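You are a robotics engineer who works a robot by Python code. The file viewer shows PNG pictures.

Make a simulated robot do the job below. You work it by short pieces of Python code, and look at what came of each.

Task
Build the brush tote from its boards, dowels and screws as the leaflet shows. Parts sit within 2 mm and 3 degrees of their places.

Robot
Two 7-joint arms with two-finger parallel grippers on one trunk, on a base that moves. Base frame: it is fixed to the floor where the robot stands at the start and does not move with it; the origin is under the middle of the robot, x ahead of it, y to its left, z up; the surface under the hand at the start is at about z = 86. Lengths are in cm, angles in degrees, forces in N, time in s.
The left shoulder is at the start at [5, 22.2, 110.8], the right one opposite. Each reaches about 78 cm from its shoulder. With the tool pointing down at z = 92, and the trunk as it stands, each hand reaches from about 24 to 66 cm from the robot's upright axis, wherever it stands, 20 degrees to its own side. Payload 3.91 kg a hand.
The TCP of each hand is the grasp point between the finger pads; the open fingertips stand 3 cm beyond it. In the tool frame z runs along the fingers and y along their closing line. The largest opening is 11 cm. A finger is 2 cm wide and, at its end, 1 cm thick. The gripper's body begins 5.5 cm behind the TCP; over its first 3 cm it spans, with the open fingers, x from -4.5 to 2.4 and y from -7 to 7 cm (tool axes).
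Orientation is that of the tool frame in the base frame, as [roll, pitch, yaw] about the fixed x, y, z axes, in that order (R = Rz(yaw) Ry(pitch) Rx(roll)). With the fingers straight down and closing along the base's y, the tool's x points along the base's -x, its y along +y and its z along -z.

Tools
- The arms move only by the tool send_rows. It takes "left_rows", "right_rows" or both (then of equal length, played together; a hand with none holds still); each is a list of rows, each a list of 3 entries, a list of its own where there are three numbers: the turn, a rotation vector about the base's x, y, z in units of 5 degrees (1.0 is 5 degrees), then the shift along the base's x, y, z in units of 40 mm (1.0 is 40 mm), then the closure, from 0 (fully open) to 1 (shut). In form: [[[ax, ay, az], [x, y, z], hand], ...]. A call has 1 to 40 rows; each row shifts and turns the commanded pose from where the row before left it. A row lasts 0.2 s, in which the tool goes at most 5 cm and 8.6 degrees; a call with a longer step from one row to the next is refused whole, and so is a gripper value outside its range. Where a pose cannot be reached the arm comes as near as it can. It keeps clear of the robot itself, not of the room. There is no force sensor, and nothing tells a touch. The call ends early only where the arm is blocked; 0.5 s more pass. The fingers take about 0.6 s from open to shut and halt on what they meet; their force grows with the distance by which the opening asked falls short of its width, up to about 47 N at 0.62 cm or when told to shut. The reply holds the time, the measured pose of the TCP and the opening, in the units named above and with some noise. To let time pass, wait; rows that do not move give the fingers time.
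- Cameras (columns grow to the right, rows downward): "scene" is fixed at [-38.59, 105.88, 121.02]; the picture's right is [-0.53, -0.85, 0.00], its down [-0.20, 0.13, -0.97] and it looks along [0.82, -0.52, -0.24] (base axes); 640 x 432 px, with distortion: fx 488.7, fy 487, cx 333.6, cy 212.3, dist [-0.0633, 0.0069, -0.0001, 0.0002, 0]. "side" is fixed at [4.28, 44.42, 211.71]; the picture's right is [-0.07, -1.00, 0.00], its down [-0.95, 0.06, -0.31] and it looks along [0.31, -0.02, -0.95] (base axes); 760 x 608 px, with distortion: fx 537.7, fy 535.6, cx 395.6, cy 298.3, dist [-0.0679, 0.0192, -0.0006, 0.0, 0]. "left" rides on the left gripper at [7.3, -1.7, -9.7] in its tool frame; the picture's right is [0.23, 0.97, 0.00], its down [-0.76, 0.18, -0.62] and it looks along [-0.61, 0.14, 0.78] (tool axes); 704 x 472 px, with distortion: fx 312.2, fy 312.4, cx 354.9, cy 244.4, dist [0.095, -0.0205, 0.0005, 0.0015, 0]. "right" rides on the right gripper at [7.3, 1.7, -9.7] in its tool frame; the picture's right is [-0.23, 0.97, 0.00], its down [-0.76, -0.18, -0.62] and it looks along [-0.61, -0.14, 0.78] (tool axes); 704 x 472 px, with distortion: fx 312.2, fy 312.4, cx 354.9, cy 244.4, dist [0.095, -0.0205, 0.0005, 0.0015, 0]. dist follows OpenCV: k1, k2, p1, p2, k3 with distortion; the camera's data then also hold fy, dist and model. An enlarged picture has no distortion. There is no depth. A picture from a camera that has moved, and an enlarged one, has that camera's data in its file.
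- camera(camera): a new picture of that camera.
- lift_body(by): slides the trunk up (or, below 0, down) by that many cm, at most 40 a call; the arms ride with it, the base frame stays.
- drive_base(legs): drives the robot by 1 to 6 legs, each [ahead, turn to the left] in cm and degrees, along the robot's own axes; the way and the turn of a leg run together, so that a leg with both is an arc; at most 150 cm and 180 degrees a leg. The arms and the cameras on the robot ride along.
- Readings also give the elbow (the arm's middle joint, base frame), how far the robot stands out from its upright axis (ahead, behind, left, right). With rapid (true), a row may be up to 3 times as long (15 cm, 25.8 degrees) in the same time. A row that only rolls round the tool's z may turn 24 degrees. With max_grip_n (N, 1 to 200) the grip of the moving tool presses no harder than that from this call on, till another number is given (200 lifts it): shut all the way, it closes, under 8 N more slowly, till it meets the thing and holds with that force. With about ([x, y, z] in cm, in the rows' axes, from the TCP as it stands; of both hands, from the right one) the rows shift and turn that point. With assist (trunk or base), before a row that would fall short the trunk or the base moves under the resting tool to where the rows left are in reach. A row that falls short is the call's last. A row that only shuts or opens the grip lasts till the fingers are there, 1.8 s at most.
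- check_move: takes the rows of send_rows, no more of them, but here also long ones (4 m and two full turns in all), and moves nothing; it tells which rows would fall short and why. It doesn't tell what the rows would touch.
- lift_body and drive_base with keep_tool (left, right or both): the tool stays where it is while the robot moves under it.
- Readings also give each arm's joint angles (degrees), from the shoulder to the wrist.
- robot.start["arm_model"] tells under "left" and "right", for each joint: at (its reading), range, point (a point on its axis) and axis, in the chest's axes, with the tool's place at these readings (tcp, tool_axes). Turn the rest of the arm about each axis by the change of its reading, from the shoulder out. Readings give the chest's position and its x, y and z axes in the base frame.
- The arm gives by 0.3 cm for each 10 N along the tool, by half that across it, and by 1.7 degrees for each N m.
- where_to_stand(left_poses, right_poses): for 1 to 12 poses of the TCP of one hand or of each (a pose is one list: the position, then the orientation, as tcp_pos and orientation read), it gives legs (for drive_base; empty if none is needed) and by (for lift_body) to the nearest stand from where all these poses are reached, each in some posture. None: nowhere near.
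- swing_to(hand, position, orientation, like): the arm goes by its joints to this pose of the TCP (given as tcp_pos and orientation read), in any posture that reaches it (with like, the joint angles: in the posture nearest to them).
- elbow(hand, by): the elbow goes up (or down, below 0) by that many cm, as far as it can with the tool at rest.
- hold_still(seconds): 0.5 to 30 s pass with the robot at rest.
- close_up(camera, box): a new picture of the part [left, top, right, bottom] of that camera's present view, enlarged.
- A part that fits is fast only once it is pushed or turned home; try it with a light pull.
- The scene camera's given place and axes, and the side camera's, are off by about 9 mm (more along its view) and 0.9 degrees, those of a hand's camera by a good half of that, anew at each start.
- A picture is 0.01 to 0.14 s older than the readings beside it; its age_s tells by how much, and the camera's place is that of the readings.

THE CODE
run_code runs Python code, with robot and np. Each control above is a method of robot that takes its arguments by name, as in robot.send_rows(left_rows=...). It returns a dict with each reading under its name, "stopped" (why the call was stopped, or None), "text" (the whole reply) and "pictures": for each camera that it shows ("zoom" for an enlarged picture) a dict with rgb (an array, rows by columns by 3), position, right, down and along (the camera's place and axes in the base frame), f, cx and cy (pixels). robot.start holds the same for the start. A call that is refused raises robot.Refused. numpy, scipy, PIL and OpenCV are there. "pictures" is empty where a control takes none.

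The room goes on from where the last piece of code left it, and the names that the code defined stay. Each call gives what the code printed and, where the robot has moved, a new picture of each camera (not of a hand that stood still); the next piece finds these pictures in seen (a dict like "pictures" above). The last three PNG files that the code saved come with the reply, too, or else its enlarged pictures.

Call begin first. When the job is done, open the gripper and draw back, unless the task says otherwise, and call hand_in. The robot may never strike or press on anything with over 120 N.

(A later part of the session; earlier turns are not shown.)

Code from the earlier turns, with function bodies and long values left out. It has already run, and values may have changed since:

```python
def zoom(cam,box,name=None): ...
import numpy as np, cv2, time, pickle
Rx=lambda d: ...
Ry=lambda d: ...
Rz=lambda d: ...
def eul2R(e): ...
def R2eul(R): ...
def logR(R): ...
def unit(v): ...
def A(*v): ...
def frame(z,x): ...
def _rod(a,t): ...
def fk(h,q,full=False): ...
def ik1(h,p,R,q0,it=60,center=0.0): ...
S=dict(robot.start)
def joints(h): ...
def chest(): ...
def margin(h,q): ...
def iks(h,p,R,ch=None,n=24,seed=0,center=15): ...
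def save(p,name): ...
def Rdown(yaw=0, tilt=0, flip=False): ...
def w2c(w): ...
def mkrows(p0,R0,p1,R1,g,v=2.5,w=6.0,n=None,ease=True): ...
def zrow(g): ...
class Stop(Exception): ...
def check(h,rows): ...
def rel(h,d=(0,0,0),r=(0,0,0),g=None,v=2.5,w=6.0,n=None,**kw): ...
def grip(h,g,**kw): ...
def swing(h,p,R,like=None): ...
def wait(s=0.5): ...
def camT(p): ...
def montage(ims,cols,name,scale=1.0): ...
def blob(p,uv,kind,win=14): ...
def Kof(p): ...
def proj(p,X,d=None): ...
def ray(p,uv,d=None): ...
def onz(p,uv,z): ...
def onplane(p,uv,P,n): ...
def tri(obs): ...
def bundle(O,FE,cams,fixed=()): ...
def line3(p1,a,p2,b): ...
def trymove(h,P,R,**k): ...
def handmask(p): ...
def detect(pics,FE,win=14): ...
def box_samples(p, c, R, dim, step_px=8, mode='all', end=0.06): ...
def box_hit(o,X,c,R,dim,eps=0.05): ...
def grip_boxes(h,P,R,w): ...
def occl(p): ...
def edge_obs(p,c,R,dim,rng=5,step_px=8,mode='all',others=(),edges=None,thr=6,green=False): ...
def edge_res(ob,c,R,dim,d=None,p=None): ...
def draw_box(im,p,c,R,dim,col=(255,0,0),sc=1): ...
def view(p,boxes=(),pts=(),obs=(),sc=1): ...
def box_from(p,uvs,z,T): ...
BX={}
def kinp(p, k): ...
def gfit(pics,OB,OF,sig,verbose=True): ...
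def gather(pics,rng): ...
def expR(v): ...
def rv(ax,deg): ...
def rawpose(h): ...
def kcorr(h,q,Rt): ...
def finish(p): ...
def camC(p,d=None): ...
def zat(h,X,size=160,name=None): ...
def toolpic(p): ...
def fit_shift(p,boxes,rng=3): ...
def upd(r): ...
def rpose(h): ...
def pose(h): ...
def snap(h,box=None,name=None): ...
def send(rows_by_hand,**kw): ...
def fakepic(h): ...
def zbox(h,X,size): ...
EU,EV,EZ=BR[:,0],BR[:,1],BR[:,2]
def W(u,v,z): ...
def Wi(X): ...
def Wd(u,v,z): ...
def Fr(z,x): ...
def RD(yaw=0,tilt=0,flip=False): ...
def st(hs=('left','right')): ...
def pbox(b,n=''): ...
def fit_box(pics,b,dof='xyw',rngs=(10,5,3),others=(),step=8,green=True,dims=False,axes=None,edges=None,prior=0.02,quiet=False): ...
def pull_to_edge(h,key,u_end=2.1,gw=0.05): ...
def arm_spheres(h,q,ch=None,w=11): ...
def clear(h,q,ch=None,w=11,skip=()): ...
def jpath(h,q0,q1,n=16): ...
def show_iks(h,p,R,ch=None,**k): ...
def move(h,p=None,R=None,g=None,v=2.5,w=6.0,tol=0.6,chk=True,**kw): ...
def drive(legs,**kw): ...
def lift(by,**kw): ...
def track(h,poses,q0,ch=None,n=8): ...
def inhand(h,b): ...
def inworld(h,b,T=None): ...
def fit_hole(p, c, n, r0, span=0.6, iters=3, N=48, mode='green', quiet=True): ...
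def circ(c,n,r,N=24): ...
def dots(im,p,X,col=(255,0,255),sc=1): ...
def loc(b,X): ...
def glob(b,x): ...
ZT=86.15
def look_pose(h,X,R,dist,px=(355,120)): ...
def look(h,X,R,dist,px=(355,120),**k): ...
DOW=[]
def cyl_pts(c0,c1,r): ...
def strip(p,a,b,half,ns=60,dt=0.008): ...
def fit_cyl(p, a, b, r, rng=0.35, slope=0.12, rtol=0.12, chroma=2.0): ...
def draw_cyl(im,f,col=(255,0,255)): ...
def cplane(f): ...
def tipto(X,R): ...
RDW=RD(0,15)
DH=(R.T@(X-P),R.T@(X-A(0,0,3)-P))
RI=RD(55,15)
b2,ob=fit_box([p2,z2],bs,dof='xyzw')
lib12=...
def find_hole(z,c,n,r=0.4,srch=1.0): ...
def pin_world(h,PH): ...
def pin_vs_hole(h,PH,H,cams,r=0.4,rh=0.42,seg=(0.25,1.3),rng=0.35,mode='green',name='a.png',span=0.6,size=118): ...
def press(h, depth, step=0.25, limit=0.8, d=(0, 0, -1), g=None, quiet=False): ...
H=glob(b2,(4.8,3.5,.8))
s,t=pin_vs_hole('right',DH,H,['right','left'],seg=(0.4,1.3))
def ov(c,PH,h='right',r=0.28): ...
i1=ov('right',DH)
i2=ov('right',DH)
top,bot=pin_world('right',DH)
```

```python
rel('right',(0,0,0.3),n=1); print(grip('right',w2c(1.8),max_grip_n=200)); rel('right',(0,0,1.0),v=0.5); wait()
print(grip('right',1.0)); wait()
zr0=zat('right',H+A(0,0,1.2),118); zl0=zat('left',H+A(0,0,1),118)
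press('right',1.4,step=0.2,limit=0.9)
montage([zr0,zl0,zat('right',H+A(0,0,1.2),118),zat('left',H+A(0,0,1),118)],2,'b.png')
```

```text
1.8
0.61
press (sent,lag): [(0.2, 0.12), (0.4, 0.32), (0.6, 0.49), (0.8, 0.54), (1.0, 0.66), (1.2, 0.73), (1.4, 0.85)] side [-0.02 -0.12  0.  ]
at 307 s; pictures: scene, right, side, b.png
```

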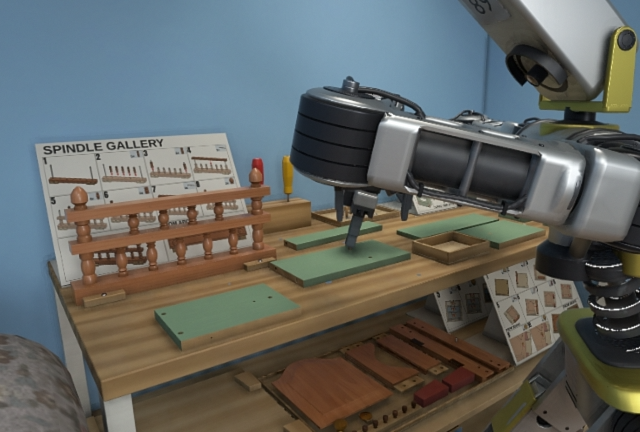

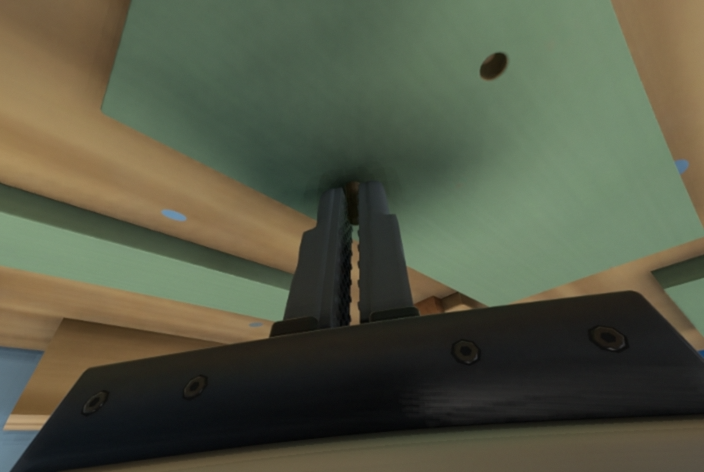

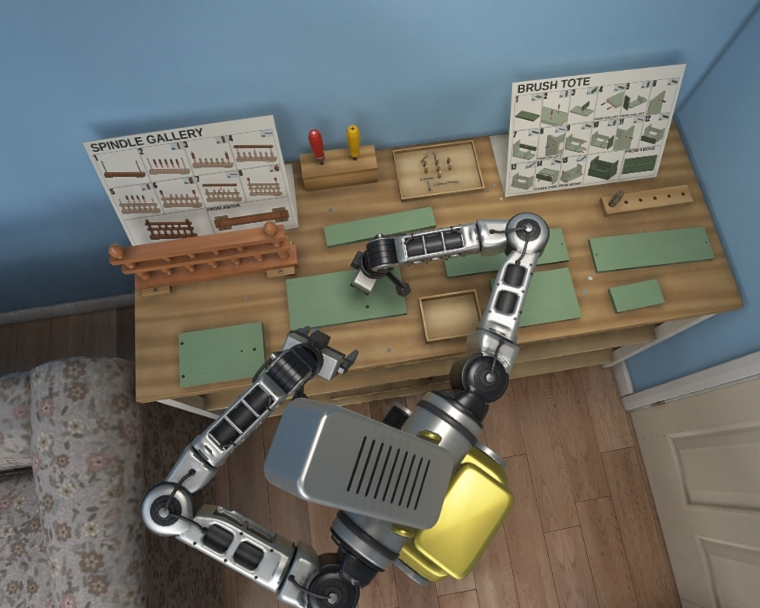

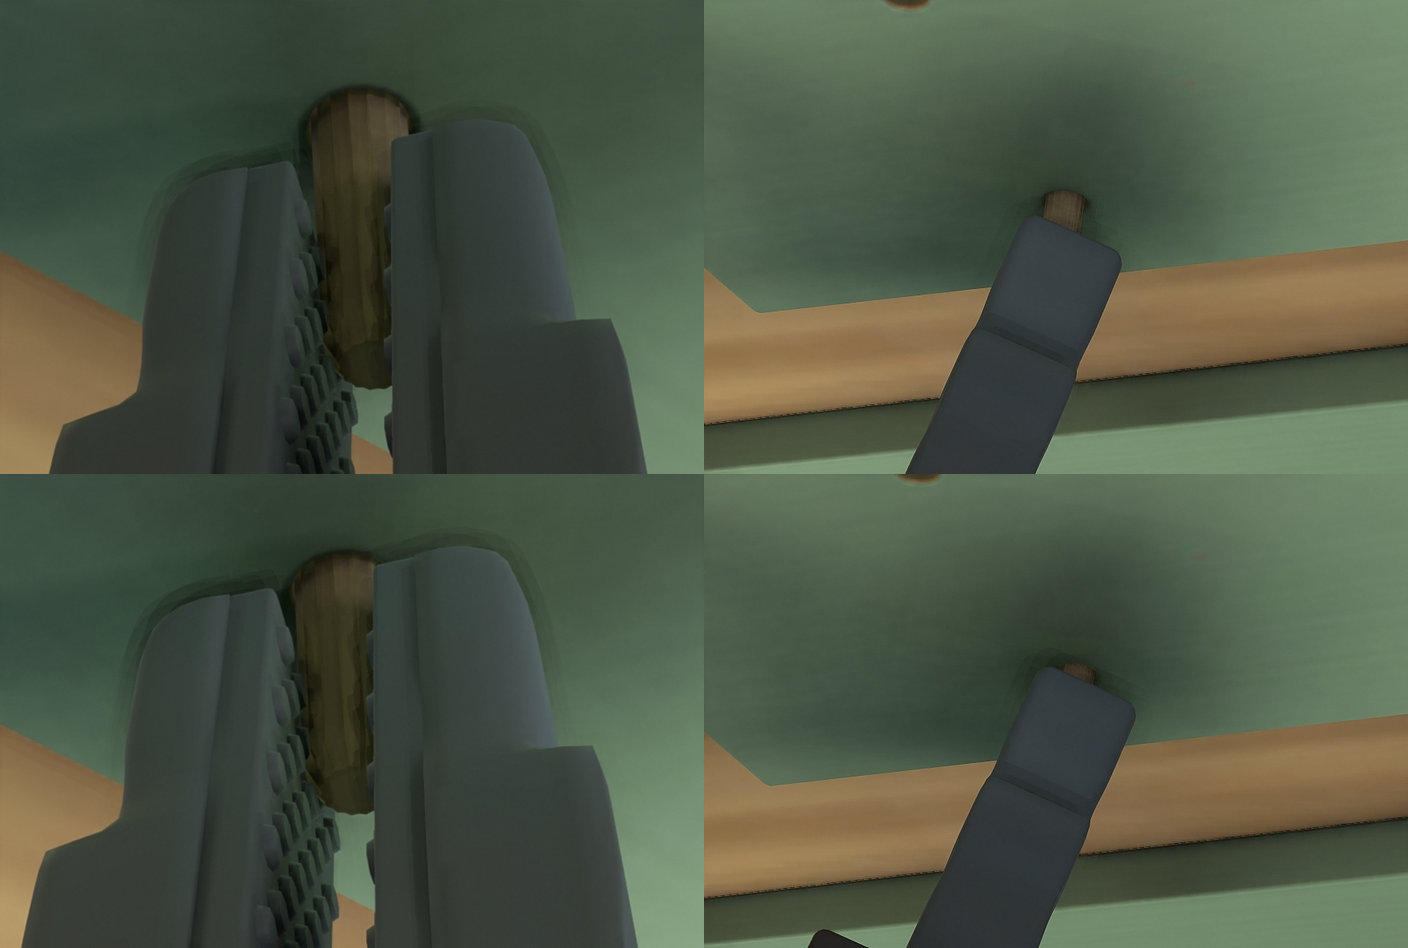

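```python
press('right',0.75,step=0.15,limit=0.6)
zl0=zat('left',H+A(0,0,1),118)
rel('right',(0,0,1.2),v=0.6); grip('right',w2c(2.2)); rel('right',(0,0,3.5),v=1.5); wait()
zr=zat('right',H+A(0,0,1.2),118); zl=zat('left',H+A(0,0,1),118)
montage([zl0,zr,zl],2,'b.png')
```

```text
press (sent,lag): [(0.15, 0.07), (0.3, 0.17), (0.45, 0.23), (0.6, 0.11), (0.75, 0.18)] side [ 0.09 -0.12  0.  ]
at 313 s; pictures: scene, right, side, b.png
```

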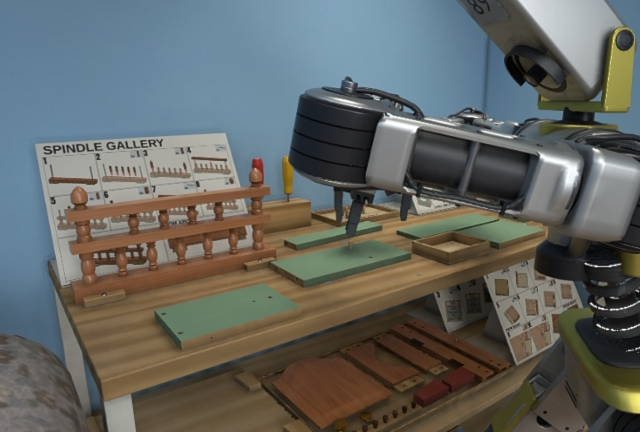

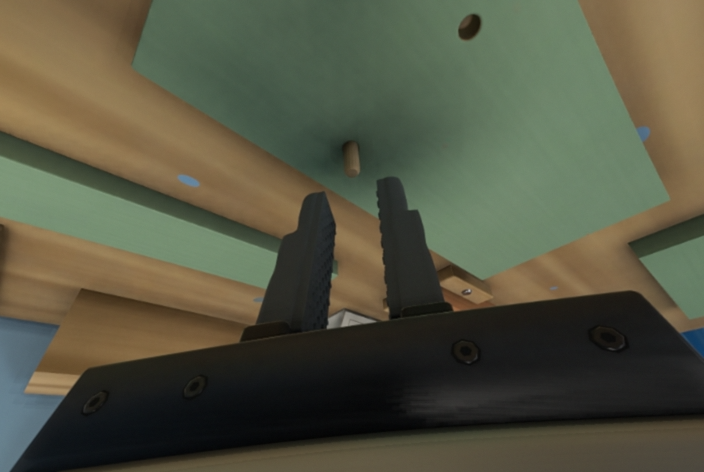

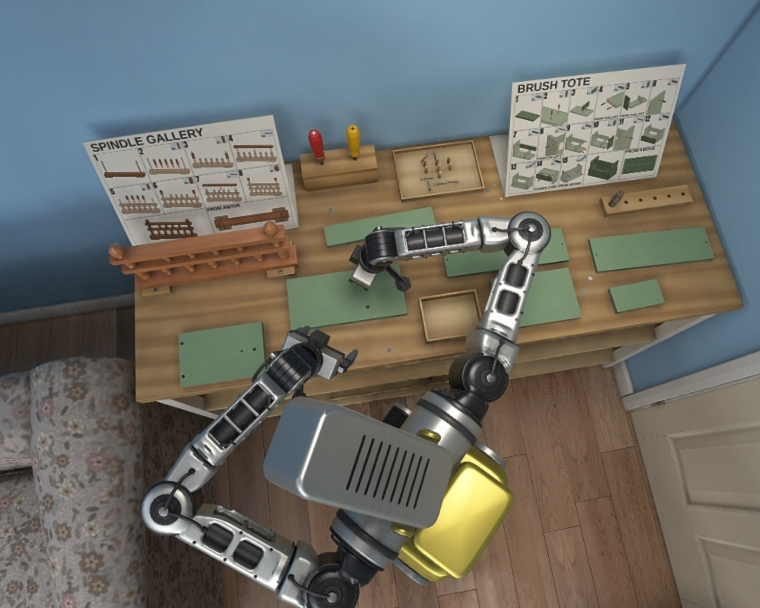

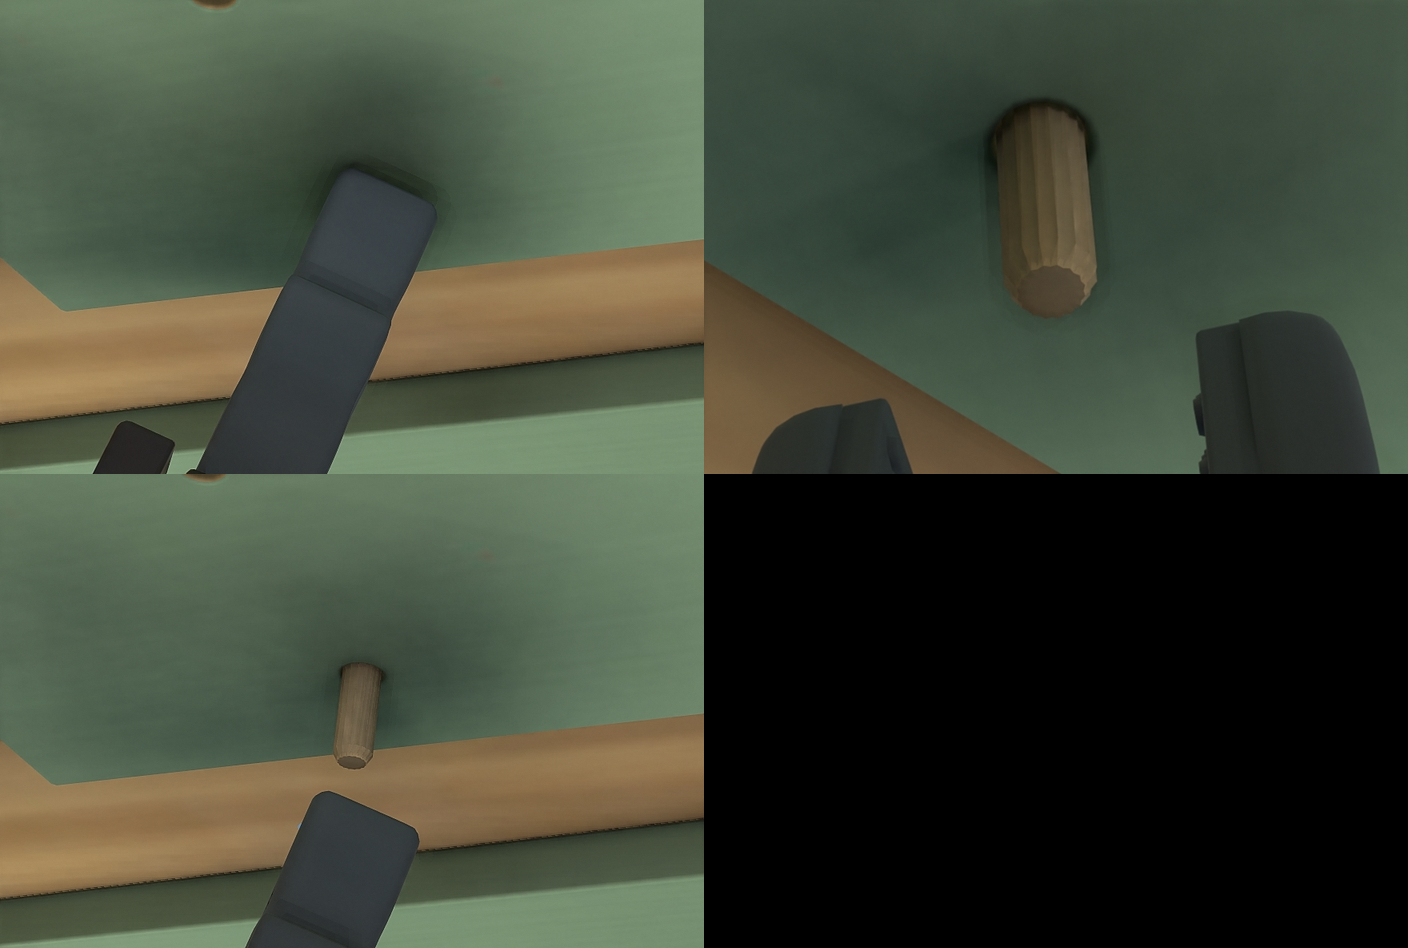

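```python
def height(z,uv_hole,uv_top,zh):
    Hh=onz(z,uv_hole,zh)[0]; n=unit((Hh-z['o'])*A(1,1,0)); return onplane(z,uv_top,Hh,n)[0][2]-zh
print(height(zr,(340,141),(348,291),H[2]),height(zl,(361,199),(352,288),87.7))
Htop=onz(zr,(340,141),H[2])[0]+A(0,0,2.0)
RV=RD(55,0)
move('right',tipto(Htop+A(0,0,1.2),RV),RV,g=1.0,v=1.5); wait(); zl1=zat('left',H+A(0,0,1),118)
move('right',tipto(Htop+A(0,0,0.4),RV),RV,v=0.5)
d,lag=press('right',2.4,step=0.3,limit=1.5)
print('tip z',pose('right')[0][2]-3-H[2])
zl2=zat('left',H+A(0,0,1),118)
rel('right',(0,0,d+2.5),v=1); grip('right',w2c(2.2)); zr=zat('right',H+A(0,0,1.2),118); zl=zat('left',H+A(0,0,1),118)
montage([zl1,zl2,zr,zl],2,'b.png')
```

```text
2.010094164772113 2.00314405948383
press (sent,lag): [(0.3, 0.12), (0.6, 0.19), (0.9, 0.48), (1.2, 0.78), (1.5, 1.07), (1.8, 1.19), (2.1, 1.48), (2.4, 1.78)] side [-0.14 -0.01  0.  ]
tip z 1.6677812442587054
at 321 s; pictures: scene, right, side, b.png
```

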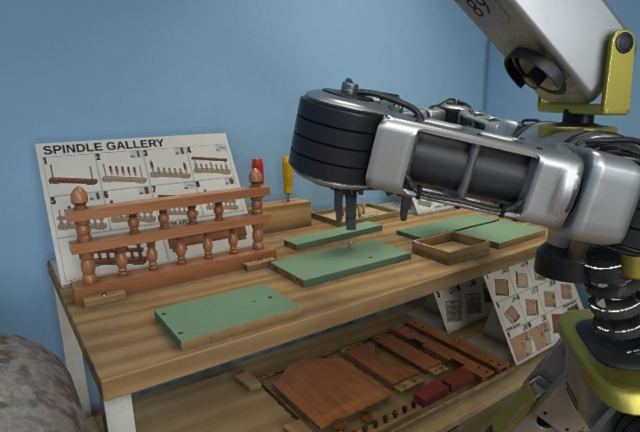

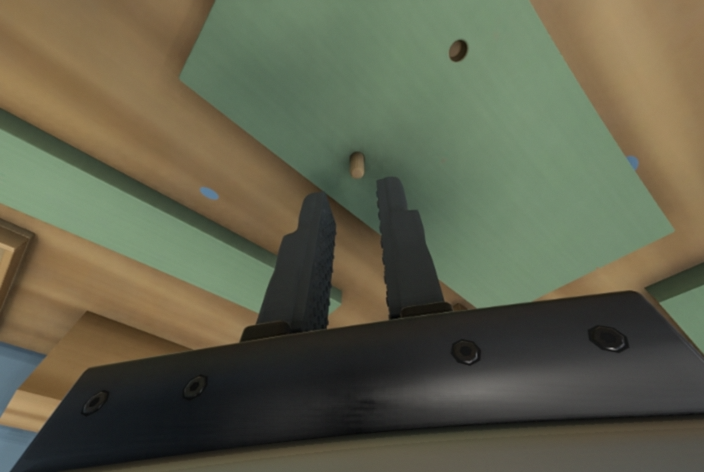

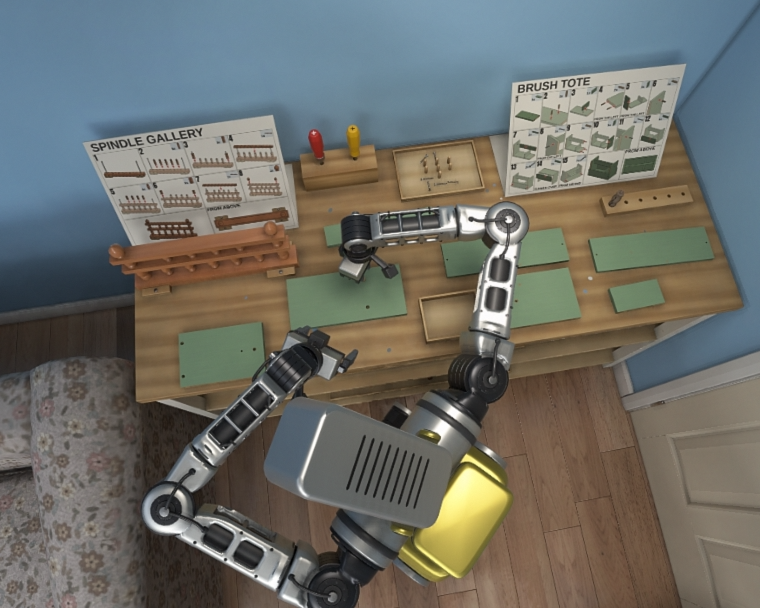

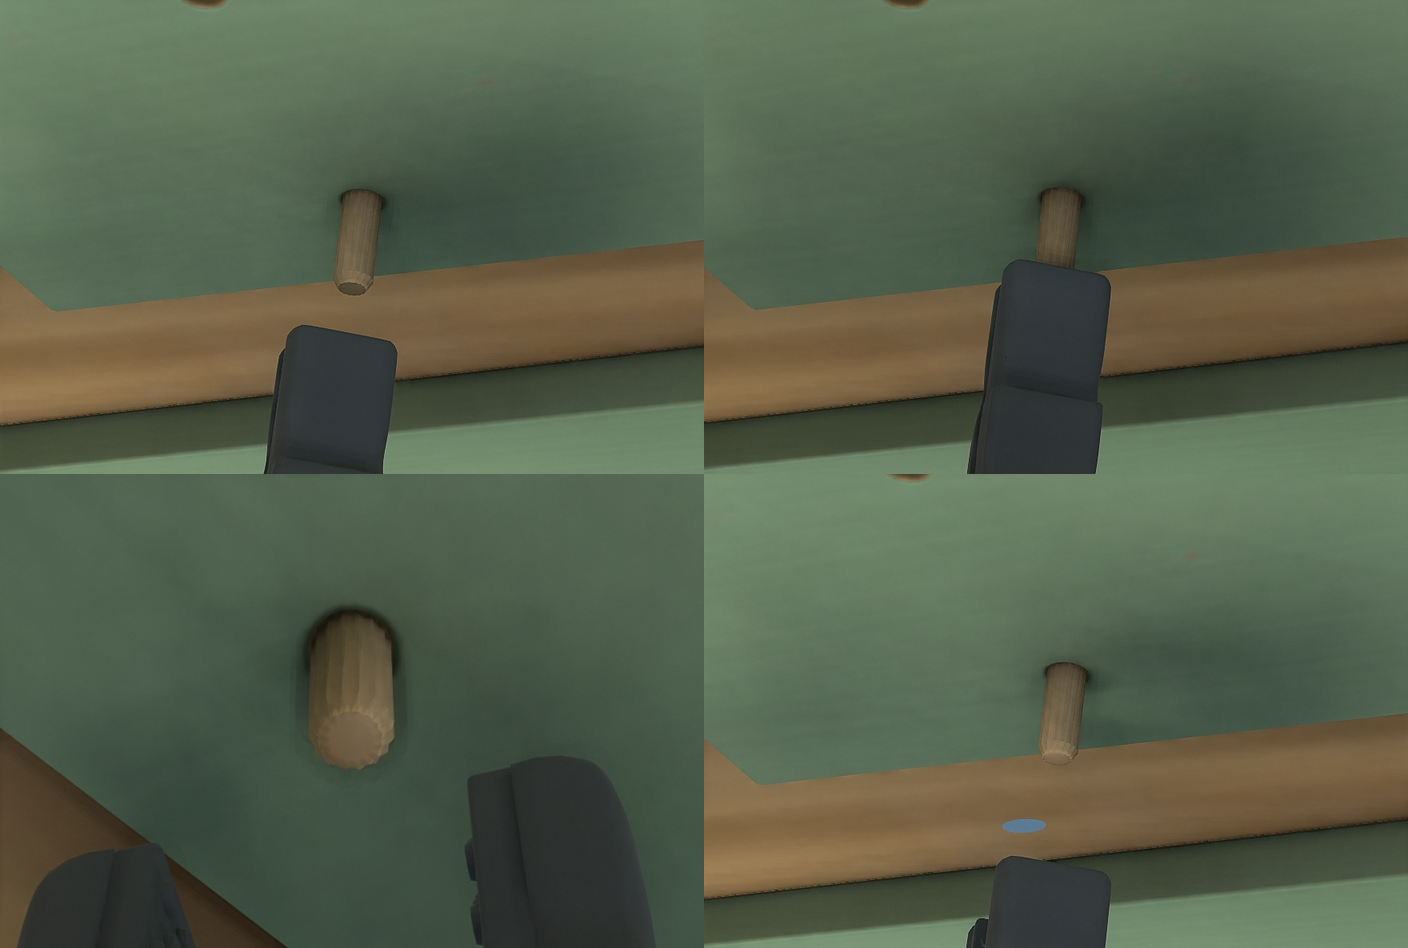

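```python
print(height(zl,(363,198),(354,284),87.7),height(zr,(352,176),(350,261),H[2]))
def pick_dowel(i,R=None,depth=1.1):
    R=RDW if R is None else R
    X=DOW[i].copy(); X[2]=89.45
    move('right',tipto(X+A(0,0,7)-EU*3,R),R,g=w2c(2.2),v=4,w=8)
    move('right',tipto(X+A(0,0,1.0),R),R,v=2); wait()
    z=zat('right',X-A(0,0,1),118); f=fit_cyl(z,X-A(0,0,2.6),X-A(0,0,0.4),0.4)
    im=draw_cyl(view(z),f); X=X+f['n']*f['off']; dots(im,z,cyl_pts(X,X-A(0,0,3),0.4),(0,255,0)); save(im,'c.png')
    print('  dowel off %.2f tilt %.1f r %.3f score %.1f'%(f['off'],f['tilt'],f['r'],f['score']))
    assert abs(f['off'])<0.3 and abs(f['tilt'])<2 and f['score']>2 and abs(f['r']-0.4)<0.03
    move('right',tipto(X-A(0,0,depth),R),R,v=0.8)
    grip('right',w2c(1.2)); w=grip('right',1.0,max_grip_n=200); snap('right')
    P,Rt=pose('right'); PH=[Rt.T@(X-P),Rt.T@(X-A(0,0,3)-P)]; PH[0][1]=PH[1][1]=0.02
    rel('right',(0,0,6),v=1.5); print('  width',S['right_grip_width'],PH)
    assert 0.5<S['right_grip_width']<0.75
    return PH
move('right',W(26,0,101),RD(30,10),v=3,w=8)
DH=pick_dowel(3)
H=glob(b2,(4.8,-3.5,.8))
move('right',W(28,-4,101),RD(30,15),v=4,w=8)
move('right',tipto(H+A(0,0,6),RI),RI,v=3,w=8); st('right'); top,bot=pin_world('right',DH)
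rel('right',H+A(0,0,0.9)-bot,v=2); wait()
s,t=pin_vs_hole('right',DH,H,['right','left'],seg=(0.4,1.3)); print(s,t)
```

```text
1.9418771073152215 1.868692406182035
  dowel off -0.08 tilt -0.1 r 0.403 score 3.2
  width 0.64 [array([-0.288,  0.02 ,  2.019]), array([0.495, 0.02 , 4.914])]
right uvz [13.56  5.8  96.31] z [ 0.143  0.213 -0.967] x [-0.555 -0.791 -0.257] w 0.64 q [104.  77. -94. 136.  88. -84.  49.] elb [ 16. -27. 113.]
  right: off 0.043 tilt -0.9 r 0.406 score 3.1 | hole r 0.434 use 1.00 | pin shift -0.01
  left: off 0.116 tilt -0.2 r 0.396 score 4.6 | hole r 0.435 use 1.00 | pin shift -0.00
[0.037 0.112 0.   ] [ 0.607 -0.621  0.   ]
at 335 s; pictures: scene, right, side, c.png, a.png
```

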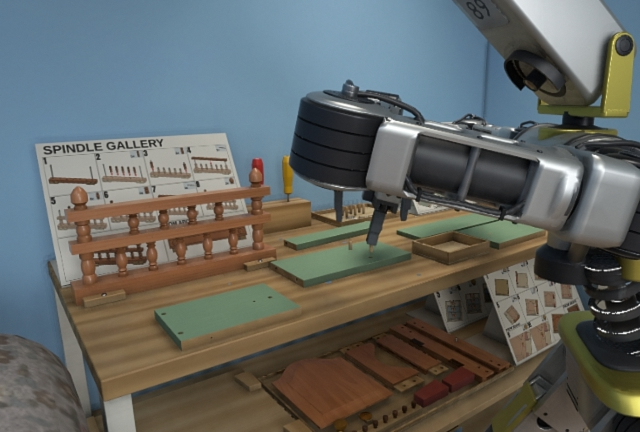

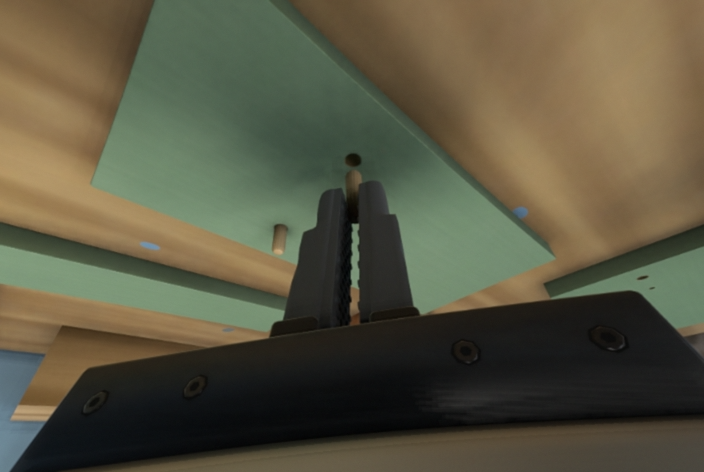

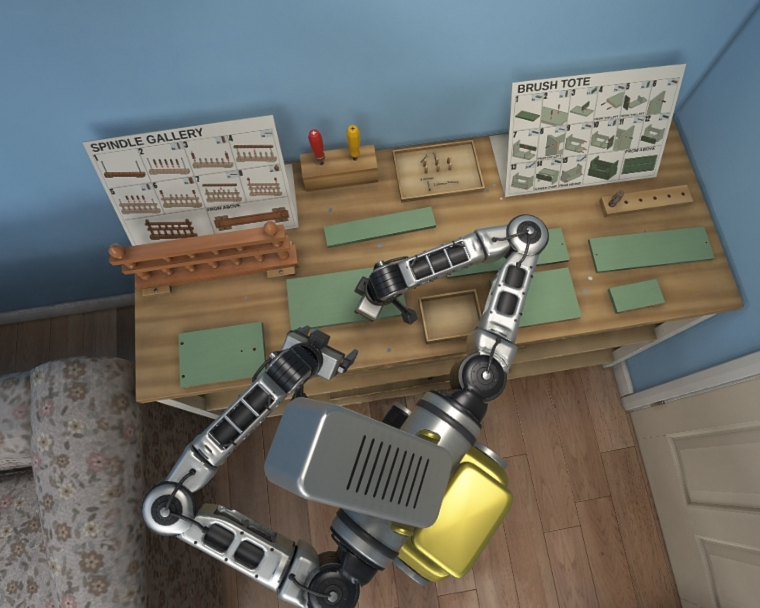

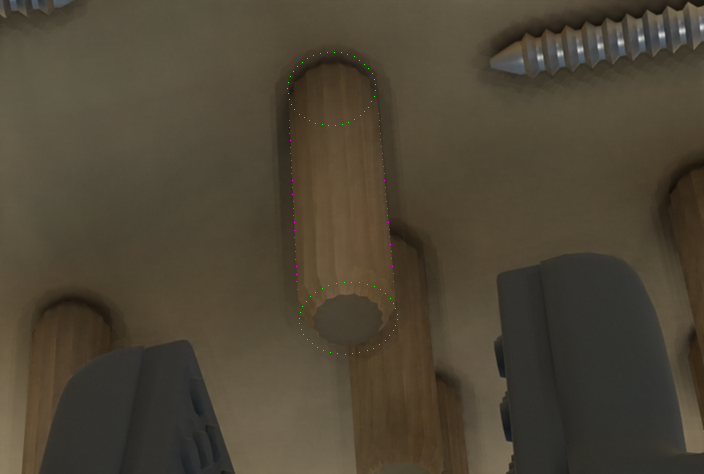

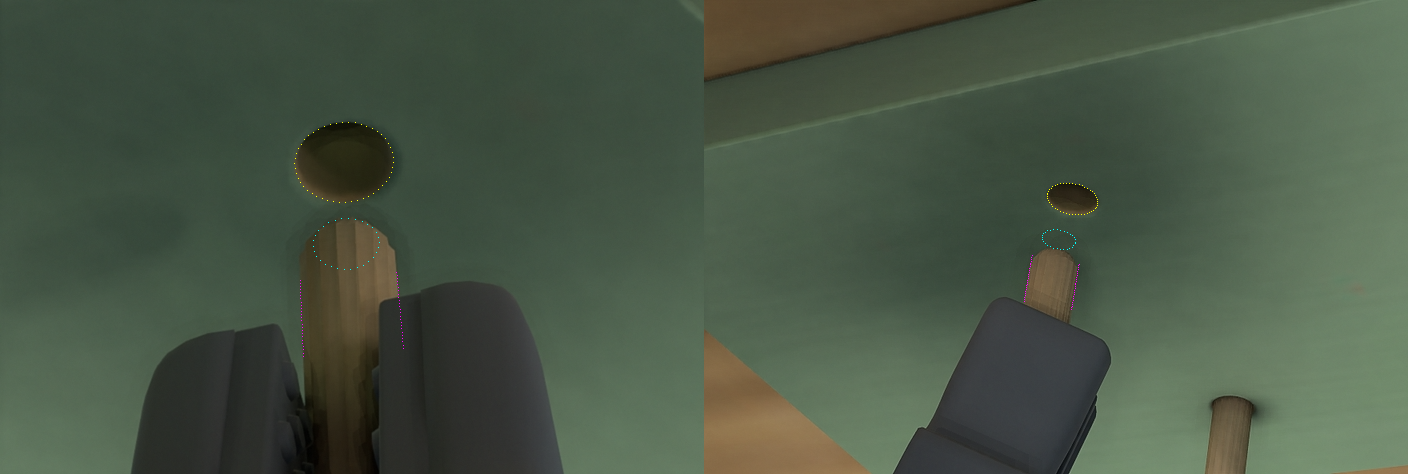

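```python
rel('right',s); wait()
s,t=pin_vs_hole('right',DH,H,['right','left'],seg=(0.4,1.3)); print(s,t)
assert np.linalg.norm(s)<0.12
rel('right',s*0.7+A(0,0,-0.5),n=2)
d,lag=press('right',2.1,step=0.3,limit=0.75)
top,bot=pin_world('right',DH); print('depth',H[2]-bot[2])
assert H[2]-bot[2]>0.5
rel('right',(0,0,lag),v=0.6); grip('right',w2c(2.2)); rel('right',(0,0,3),v=1.5)
def push_home(h,top,R,maxd=2.6,limit=1.45):
    move(h,tipto(top+A(0,0,1.3),R),R,v=1.5); grip(h,1.0)
    move(h,tipto(top+A(0,0,0.4),R),R,v=0.5)
    d,lag=press(h,maxd,step=0.3,limit=limit); tz=pose(h)[0][2]-3
    rel(h,(0,0,d+2.5),v=1); return tz
tz=push_home('right',A(top[0],top[1],H[2]+2.25),RV,maxd=3.0); print('tip z',tz-H[2])
grip('right',w2c(2.2)); zr=zat('right',H+A(0,0,1.2),118); zl=zat('left',H+EU*3+A(0,0,1),118)
montage([zr,zl],2,'b.png')
```

```text
right: off 0.031 tilt -0.6 r 0.407 score 3.0 | hole r 0.432 use 1.00 | pin shift -0.01
  left: off 0.013 tilt -0.2 r 0.395 score 4.2 | hole r 0.434 use 1.00 | pin shift -0.01
[-0.019  0.025  0.   ] [ 0.361 -0.462  0.   ]
press (sent,lag): [(0.3, -0.15), (0.6, -0.05), (0.9, -0.06), (1.2, 0.04), (1.5, 0.19), (1.8, 0.21), (2.1, 0.47)] side [-0.12 -0.06  0.  ]
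depth 1.0452820338295084
press (sent,lag): [(0.3, 0.11), (0.6, 0.21), (0.9, 0.51), (1.2, 0.8), (1.5, 0.86), (1.8, 0.96), (2.1, 1.25), (2.4, 1.55)] side [0.07 0.09 0.  ]
tip z 1.7091912673140257
at 350 s; pictures: scene, right, side, a.png, b.png
```

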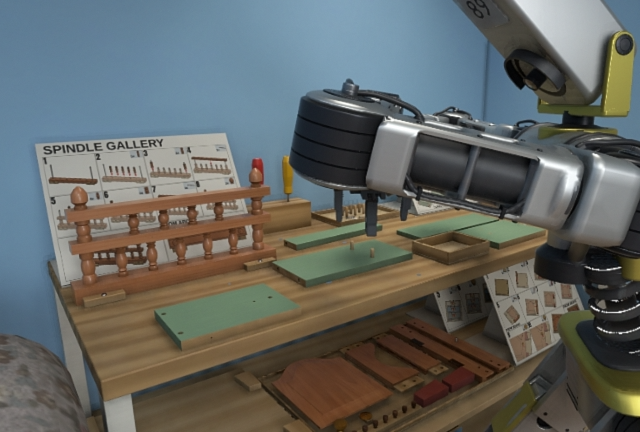

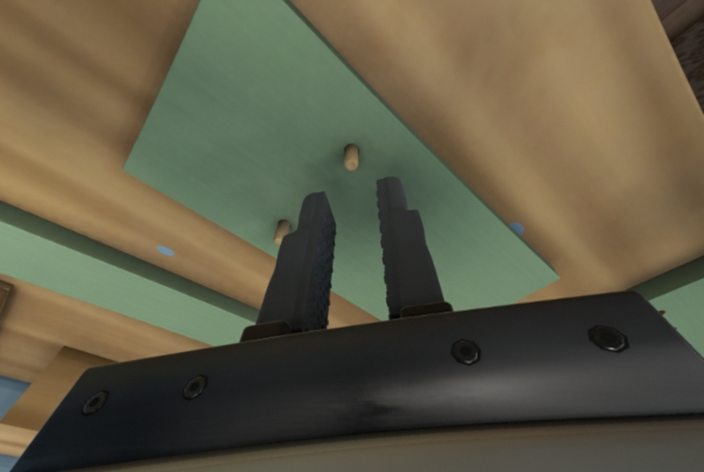

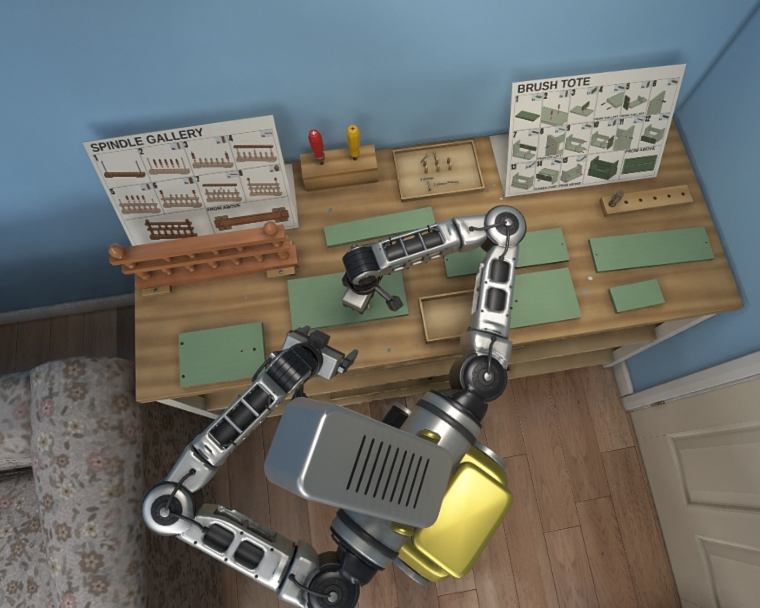

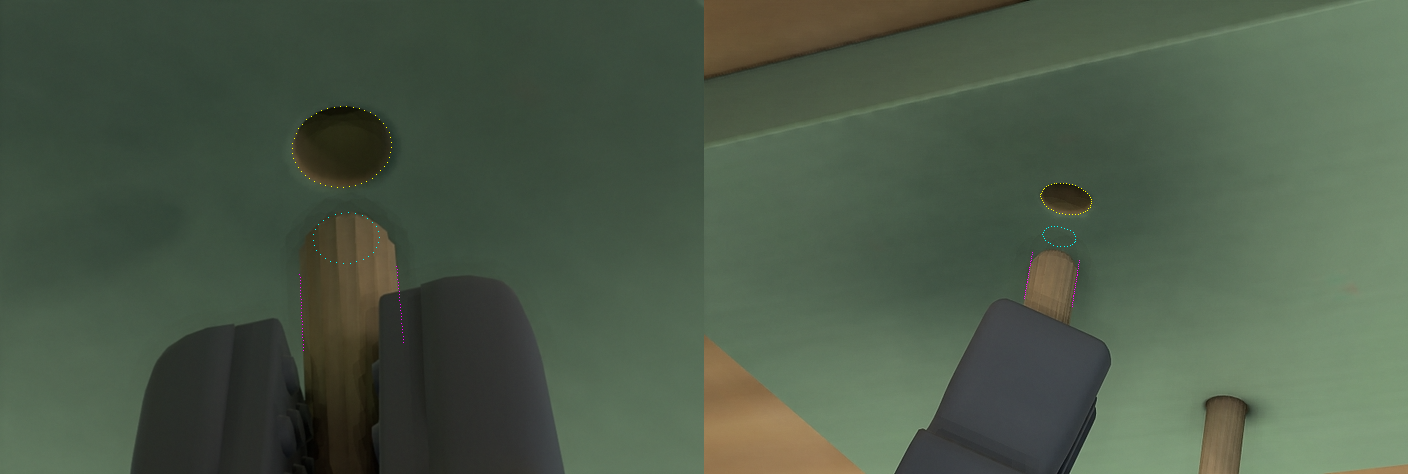

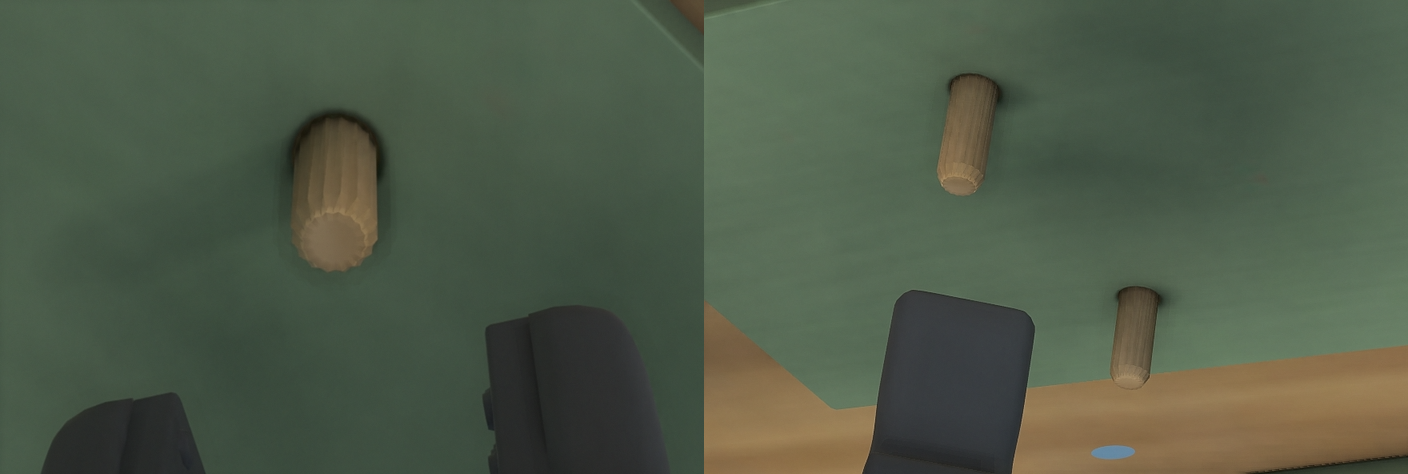

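```python
print(height(zl,(271,89),(255,186),87.7),height(zl,(434,297),(426,382),87.7))
move('right',W(22,2,102),RD(45,0),v=3)
move('left',W(0,30,104),RD(10,10),v=3,w=8)
drive([[0,-44.5]]); st()
BX['div'][2]=A(12.5,6.4,1.6); BX['div'][0][2]=ZT+0.8
p=look('right',BX['div'][0],RD(-10,15),22,px=(355,150)); st('right')
z=zat('right',BX['div'][0],300)
d,ob=fit_box([p,z],BX['div'],dof='xyw',dims=True); pbox(d); save(view(z,[d]),'a.png')
```

```text
1.9487138459823683 1.921531756172783
robot [-29.2   0.2 110.7] -0.1999999999999993 None
left uvz [ 12.58   0.75 103.96] z [ 0.137 -0.105 -0.985] x [-0.81   0.56  -0.173] w 10.44 q [110.  20. -92.  99. 103. -85.  44.] elb [  3.  30. 120.]
right uvz [  8.38 -34.66 102.16] z [ 0.003  0.002 -1.   ] x [-1.    -0.007 -0.003] w 2.19 q [ 108.   74.  -90.  111.  101. -104.   38.] elb [-15. -50. 114.]
right uvz [  3.5  -58.83  97.06] z [ 0.255 -0.046 -0.966] x [-0.951  0.168 -0.259] w 2.19 q [101. 102. -89.  94.  88. -87.   1.] elb [-29. -52. 110.]
  fit n=227 med 0.10 px, inl 0.98
 c [  6.63 -59.45  86.95] X [ 0.04  -0.999  0.   ] Y [0.999 0.04  0.   ] Z [0. 0. 1.] [12.49  6.36  1.54]
at 359 s; pictures: scene, right, left, side, a.png
```

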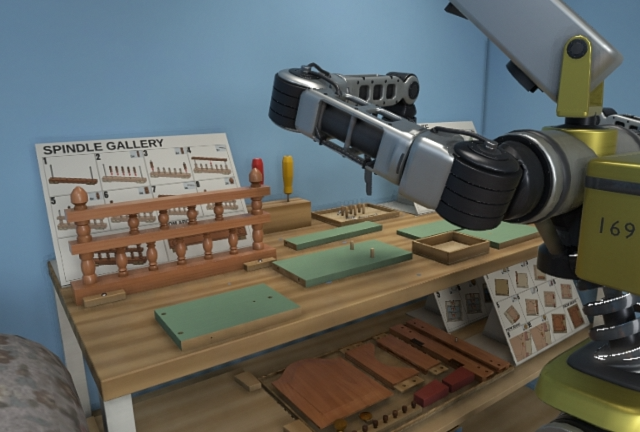

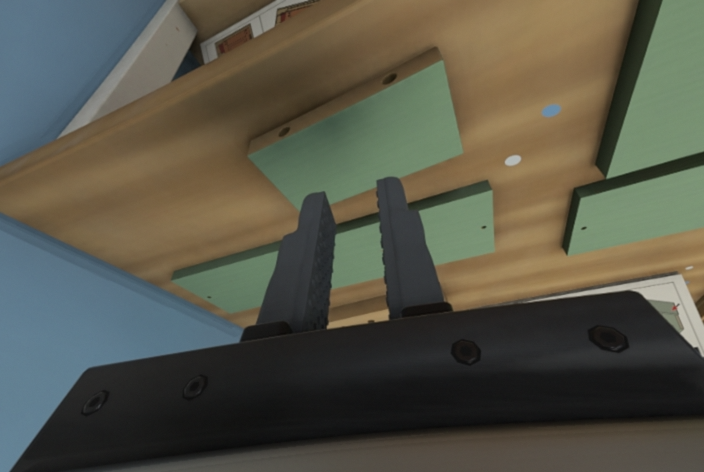

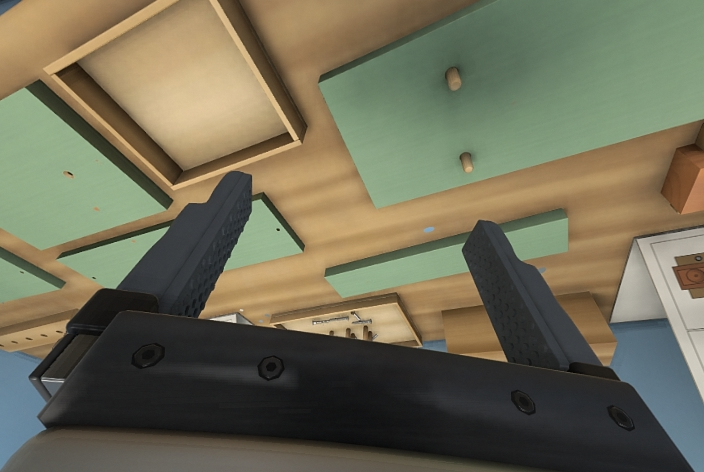

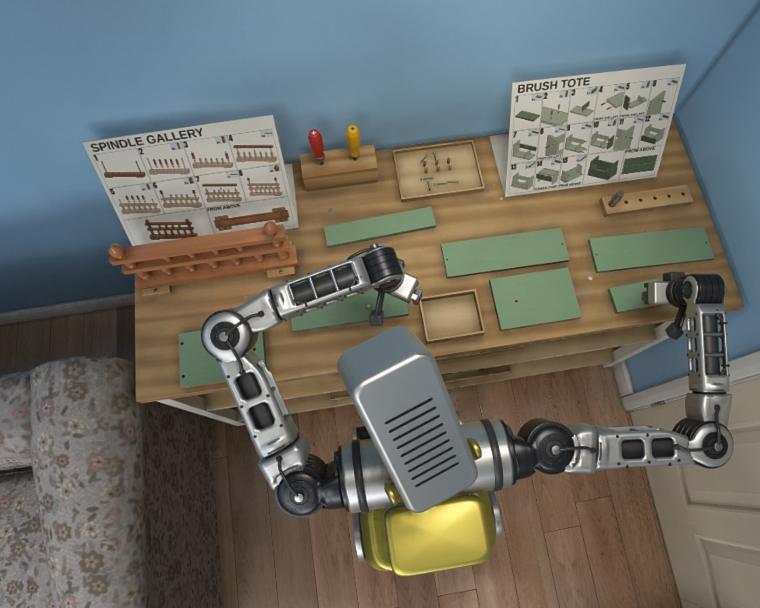

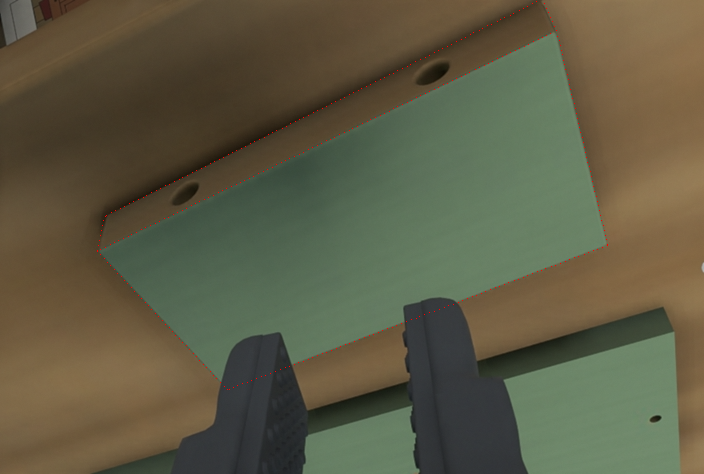

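```python
d[2]=A(12.5,6.4,1.6); BX['div']=d
for uv in((186,193),(432,72)):
    c=onplane(z,uv,glob(d,(0,-3.2,0)),d[1][:,1])[0]; print(loc(d,c))
Rg=frame(-EZ,-d[1][:,0]); Pg=glob(d,(3.8,0,0)); Pg[2]=ZT+0.35
move('right',tipto(Pg+A(0,0,6),Rg),Rg,g=w2c(8.6),v=3,w=8); wait(); st('right')
p=snap('right'); d2,ob=fit_box([p],d,dof='xyw'); pbox(d2); assert np.linalg.norm(d2[0]-d[0])<0.4
Pg=glob(d2,(3.8,0,0)); Pg[2]=ZT+0.35
move('right',tipto(Pg,Rg),Rg,v=1.5); grip('right',w2c(7.0)); print(grip('right',1.0))
p=snap('right'); d2,ob=fit_box([p],d2,dof='xyzw'); pbox(d2); HD=inhand('right',d2)
rel('right',(0,0,10),v=2); wait(); p=snap('right'); d3,ob=fit_box([p],inworld('right',HD),dof='xyzw'); print(inhand('right',d3),HD); save(view(p,[d3]),'a.png')
```

```text
[ 3.4   -3.2    0.136]
[-3.476 -3.2    0.09 ]
right uvz [  6.8  -63.3   95.46] z [-0.001  0.001 -1.   ] x [-0.042  0.999  0.001] w 8.59 q [ 94.  84. -86.  64.  87. -97.  68.] elb [-19. -51. 111.]
  fit n=60 med 0.30 px, inl 0.98
 c [  6.82 -59.5   86.95] X [ 0.041 -0.999  0.   ] Y [0.999 0.041 0.   ] Z [0. 0. 1.] [12.5  6.4  1.6]
6.35
  fit n=67 med 0.09 px, inl 1.00
 c [  6.71 -59.56  86.78] X [ 0.043 -0.999  0.   ] Y [0.999 0.043 0.   ] Z [0. 0. 1.] [12.5  6.4  1.6]
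  fit n=66 med 0.13 px, inl 0.97
[array([3.735, 0.006, 2.655]), array([[-1.   ,  0.002, -0.001],
       [ 0.002,  1.   ,  0.001],
       [ 0.001,  0.001, -1.   ]]), array([12.5,  6.4,  1.6])] [array([3.675, 0.01 , 2.652]), array([[-1.   ,  0.001, -0.001],
       [ 0.001,  1.   ,  0.001],
       [ 0.001,  0.001, -1.   ]]), array([12.5,  6.4,  1.6])]
at 367 s; pictures: scene, right, side, a.png
```

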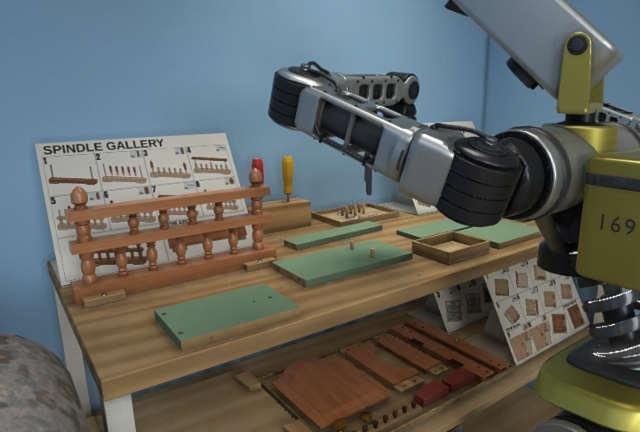

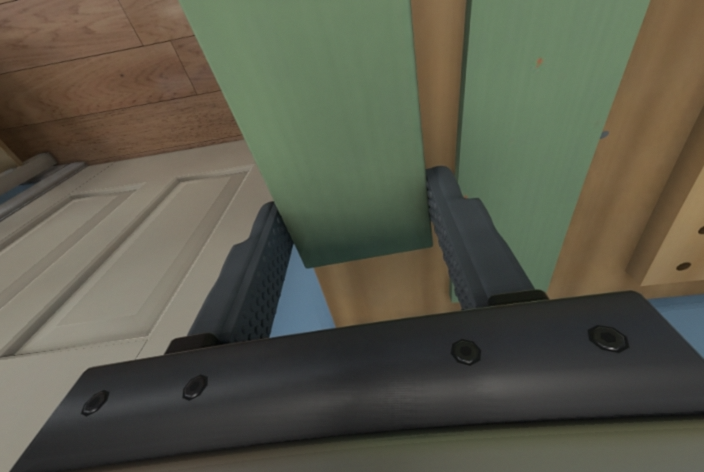

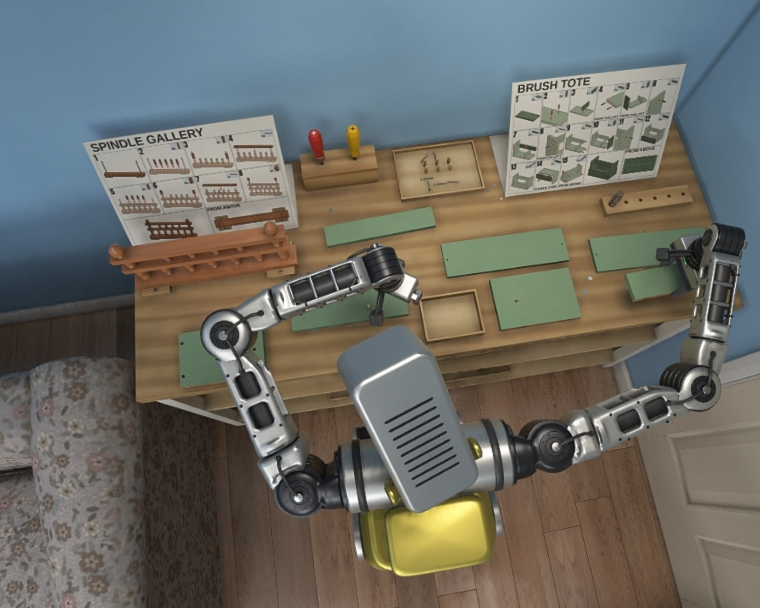

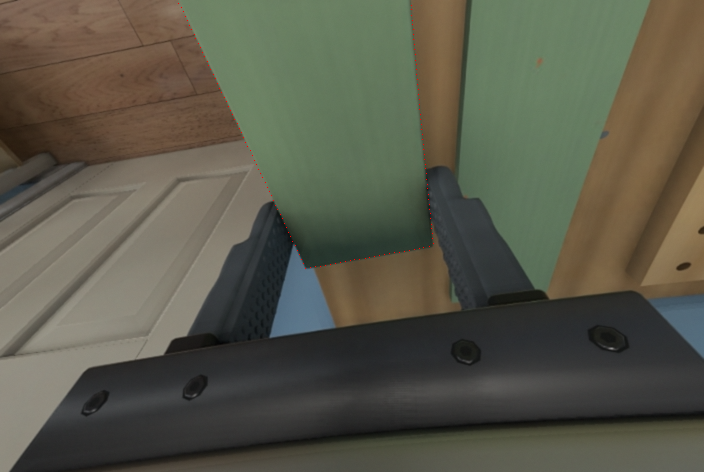

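```python
HD=inhand('right',d3)
move('left',W(14,24,108),RD(0,0),g=w2c(4.5),v=4,w=8)
move('right',W(14,-35,106),RD(0,0),v=4,w=8)
RHo=rv(EU,45)@RD(0,0); move('right',W(17,-3,110),RHo,v=4,w=8); wait(); snap('right')
dv=inworld('right',HD); pbox(dv)
RLo=frame(-dv[1][:,1],-EU); PL=glob(dv,(0,3.2-0.7,0))
move('left',PL-RLo[:,2]*8,RLo,v=3,w=8); wait(); st()
pl=snap('left'); pr=snap('right'); dv=inworld('right',HD)
montage([view(pl,[dv]),view(pr,[dv])],2,'a.png')
```

```text
c [ 13.4   -1.19 108.12] X [ 1.     0.    -0.002] Y [0.001 0.711 0.704] Z [ 0.002 -0.704  0.711] [12.5  6.4  1.6]
left uvz [ 13.29   6.33 115.67] z [-0.002 -0.711 -0.703] x [-1.    -0.002  0.006] w 4.52 q [108.  44. -80.  97. 131. -72.  58.] elb [ -3.  41. 119.]
right uvz [ 17.07  -3.04 110.17] z [-0.003  0.705 -0.709] x [-1.    -0.     0.004] w 6.35 q [ 92.  35. -69.  92. 116. -74.  58.] elb [  1. -38. 112.]
at 378 s; pictures: scene, right, left, side, a.png
```

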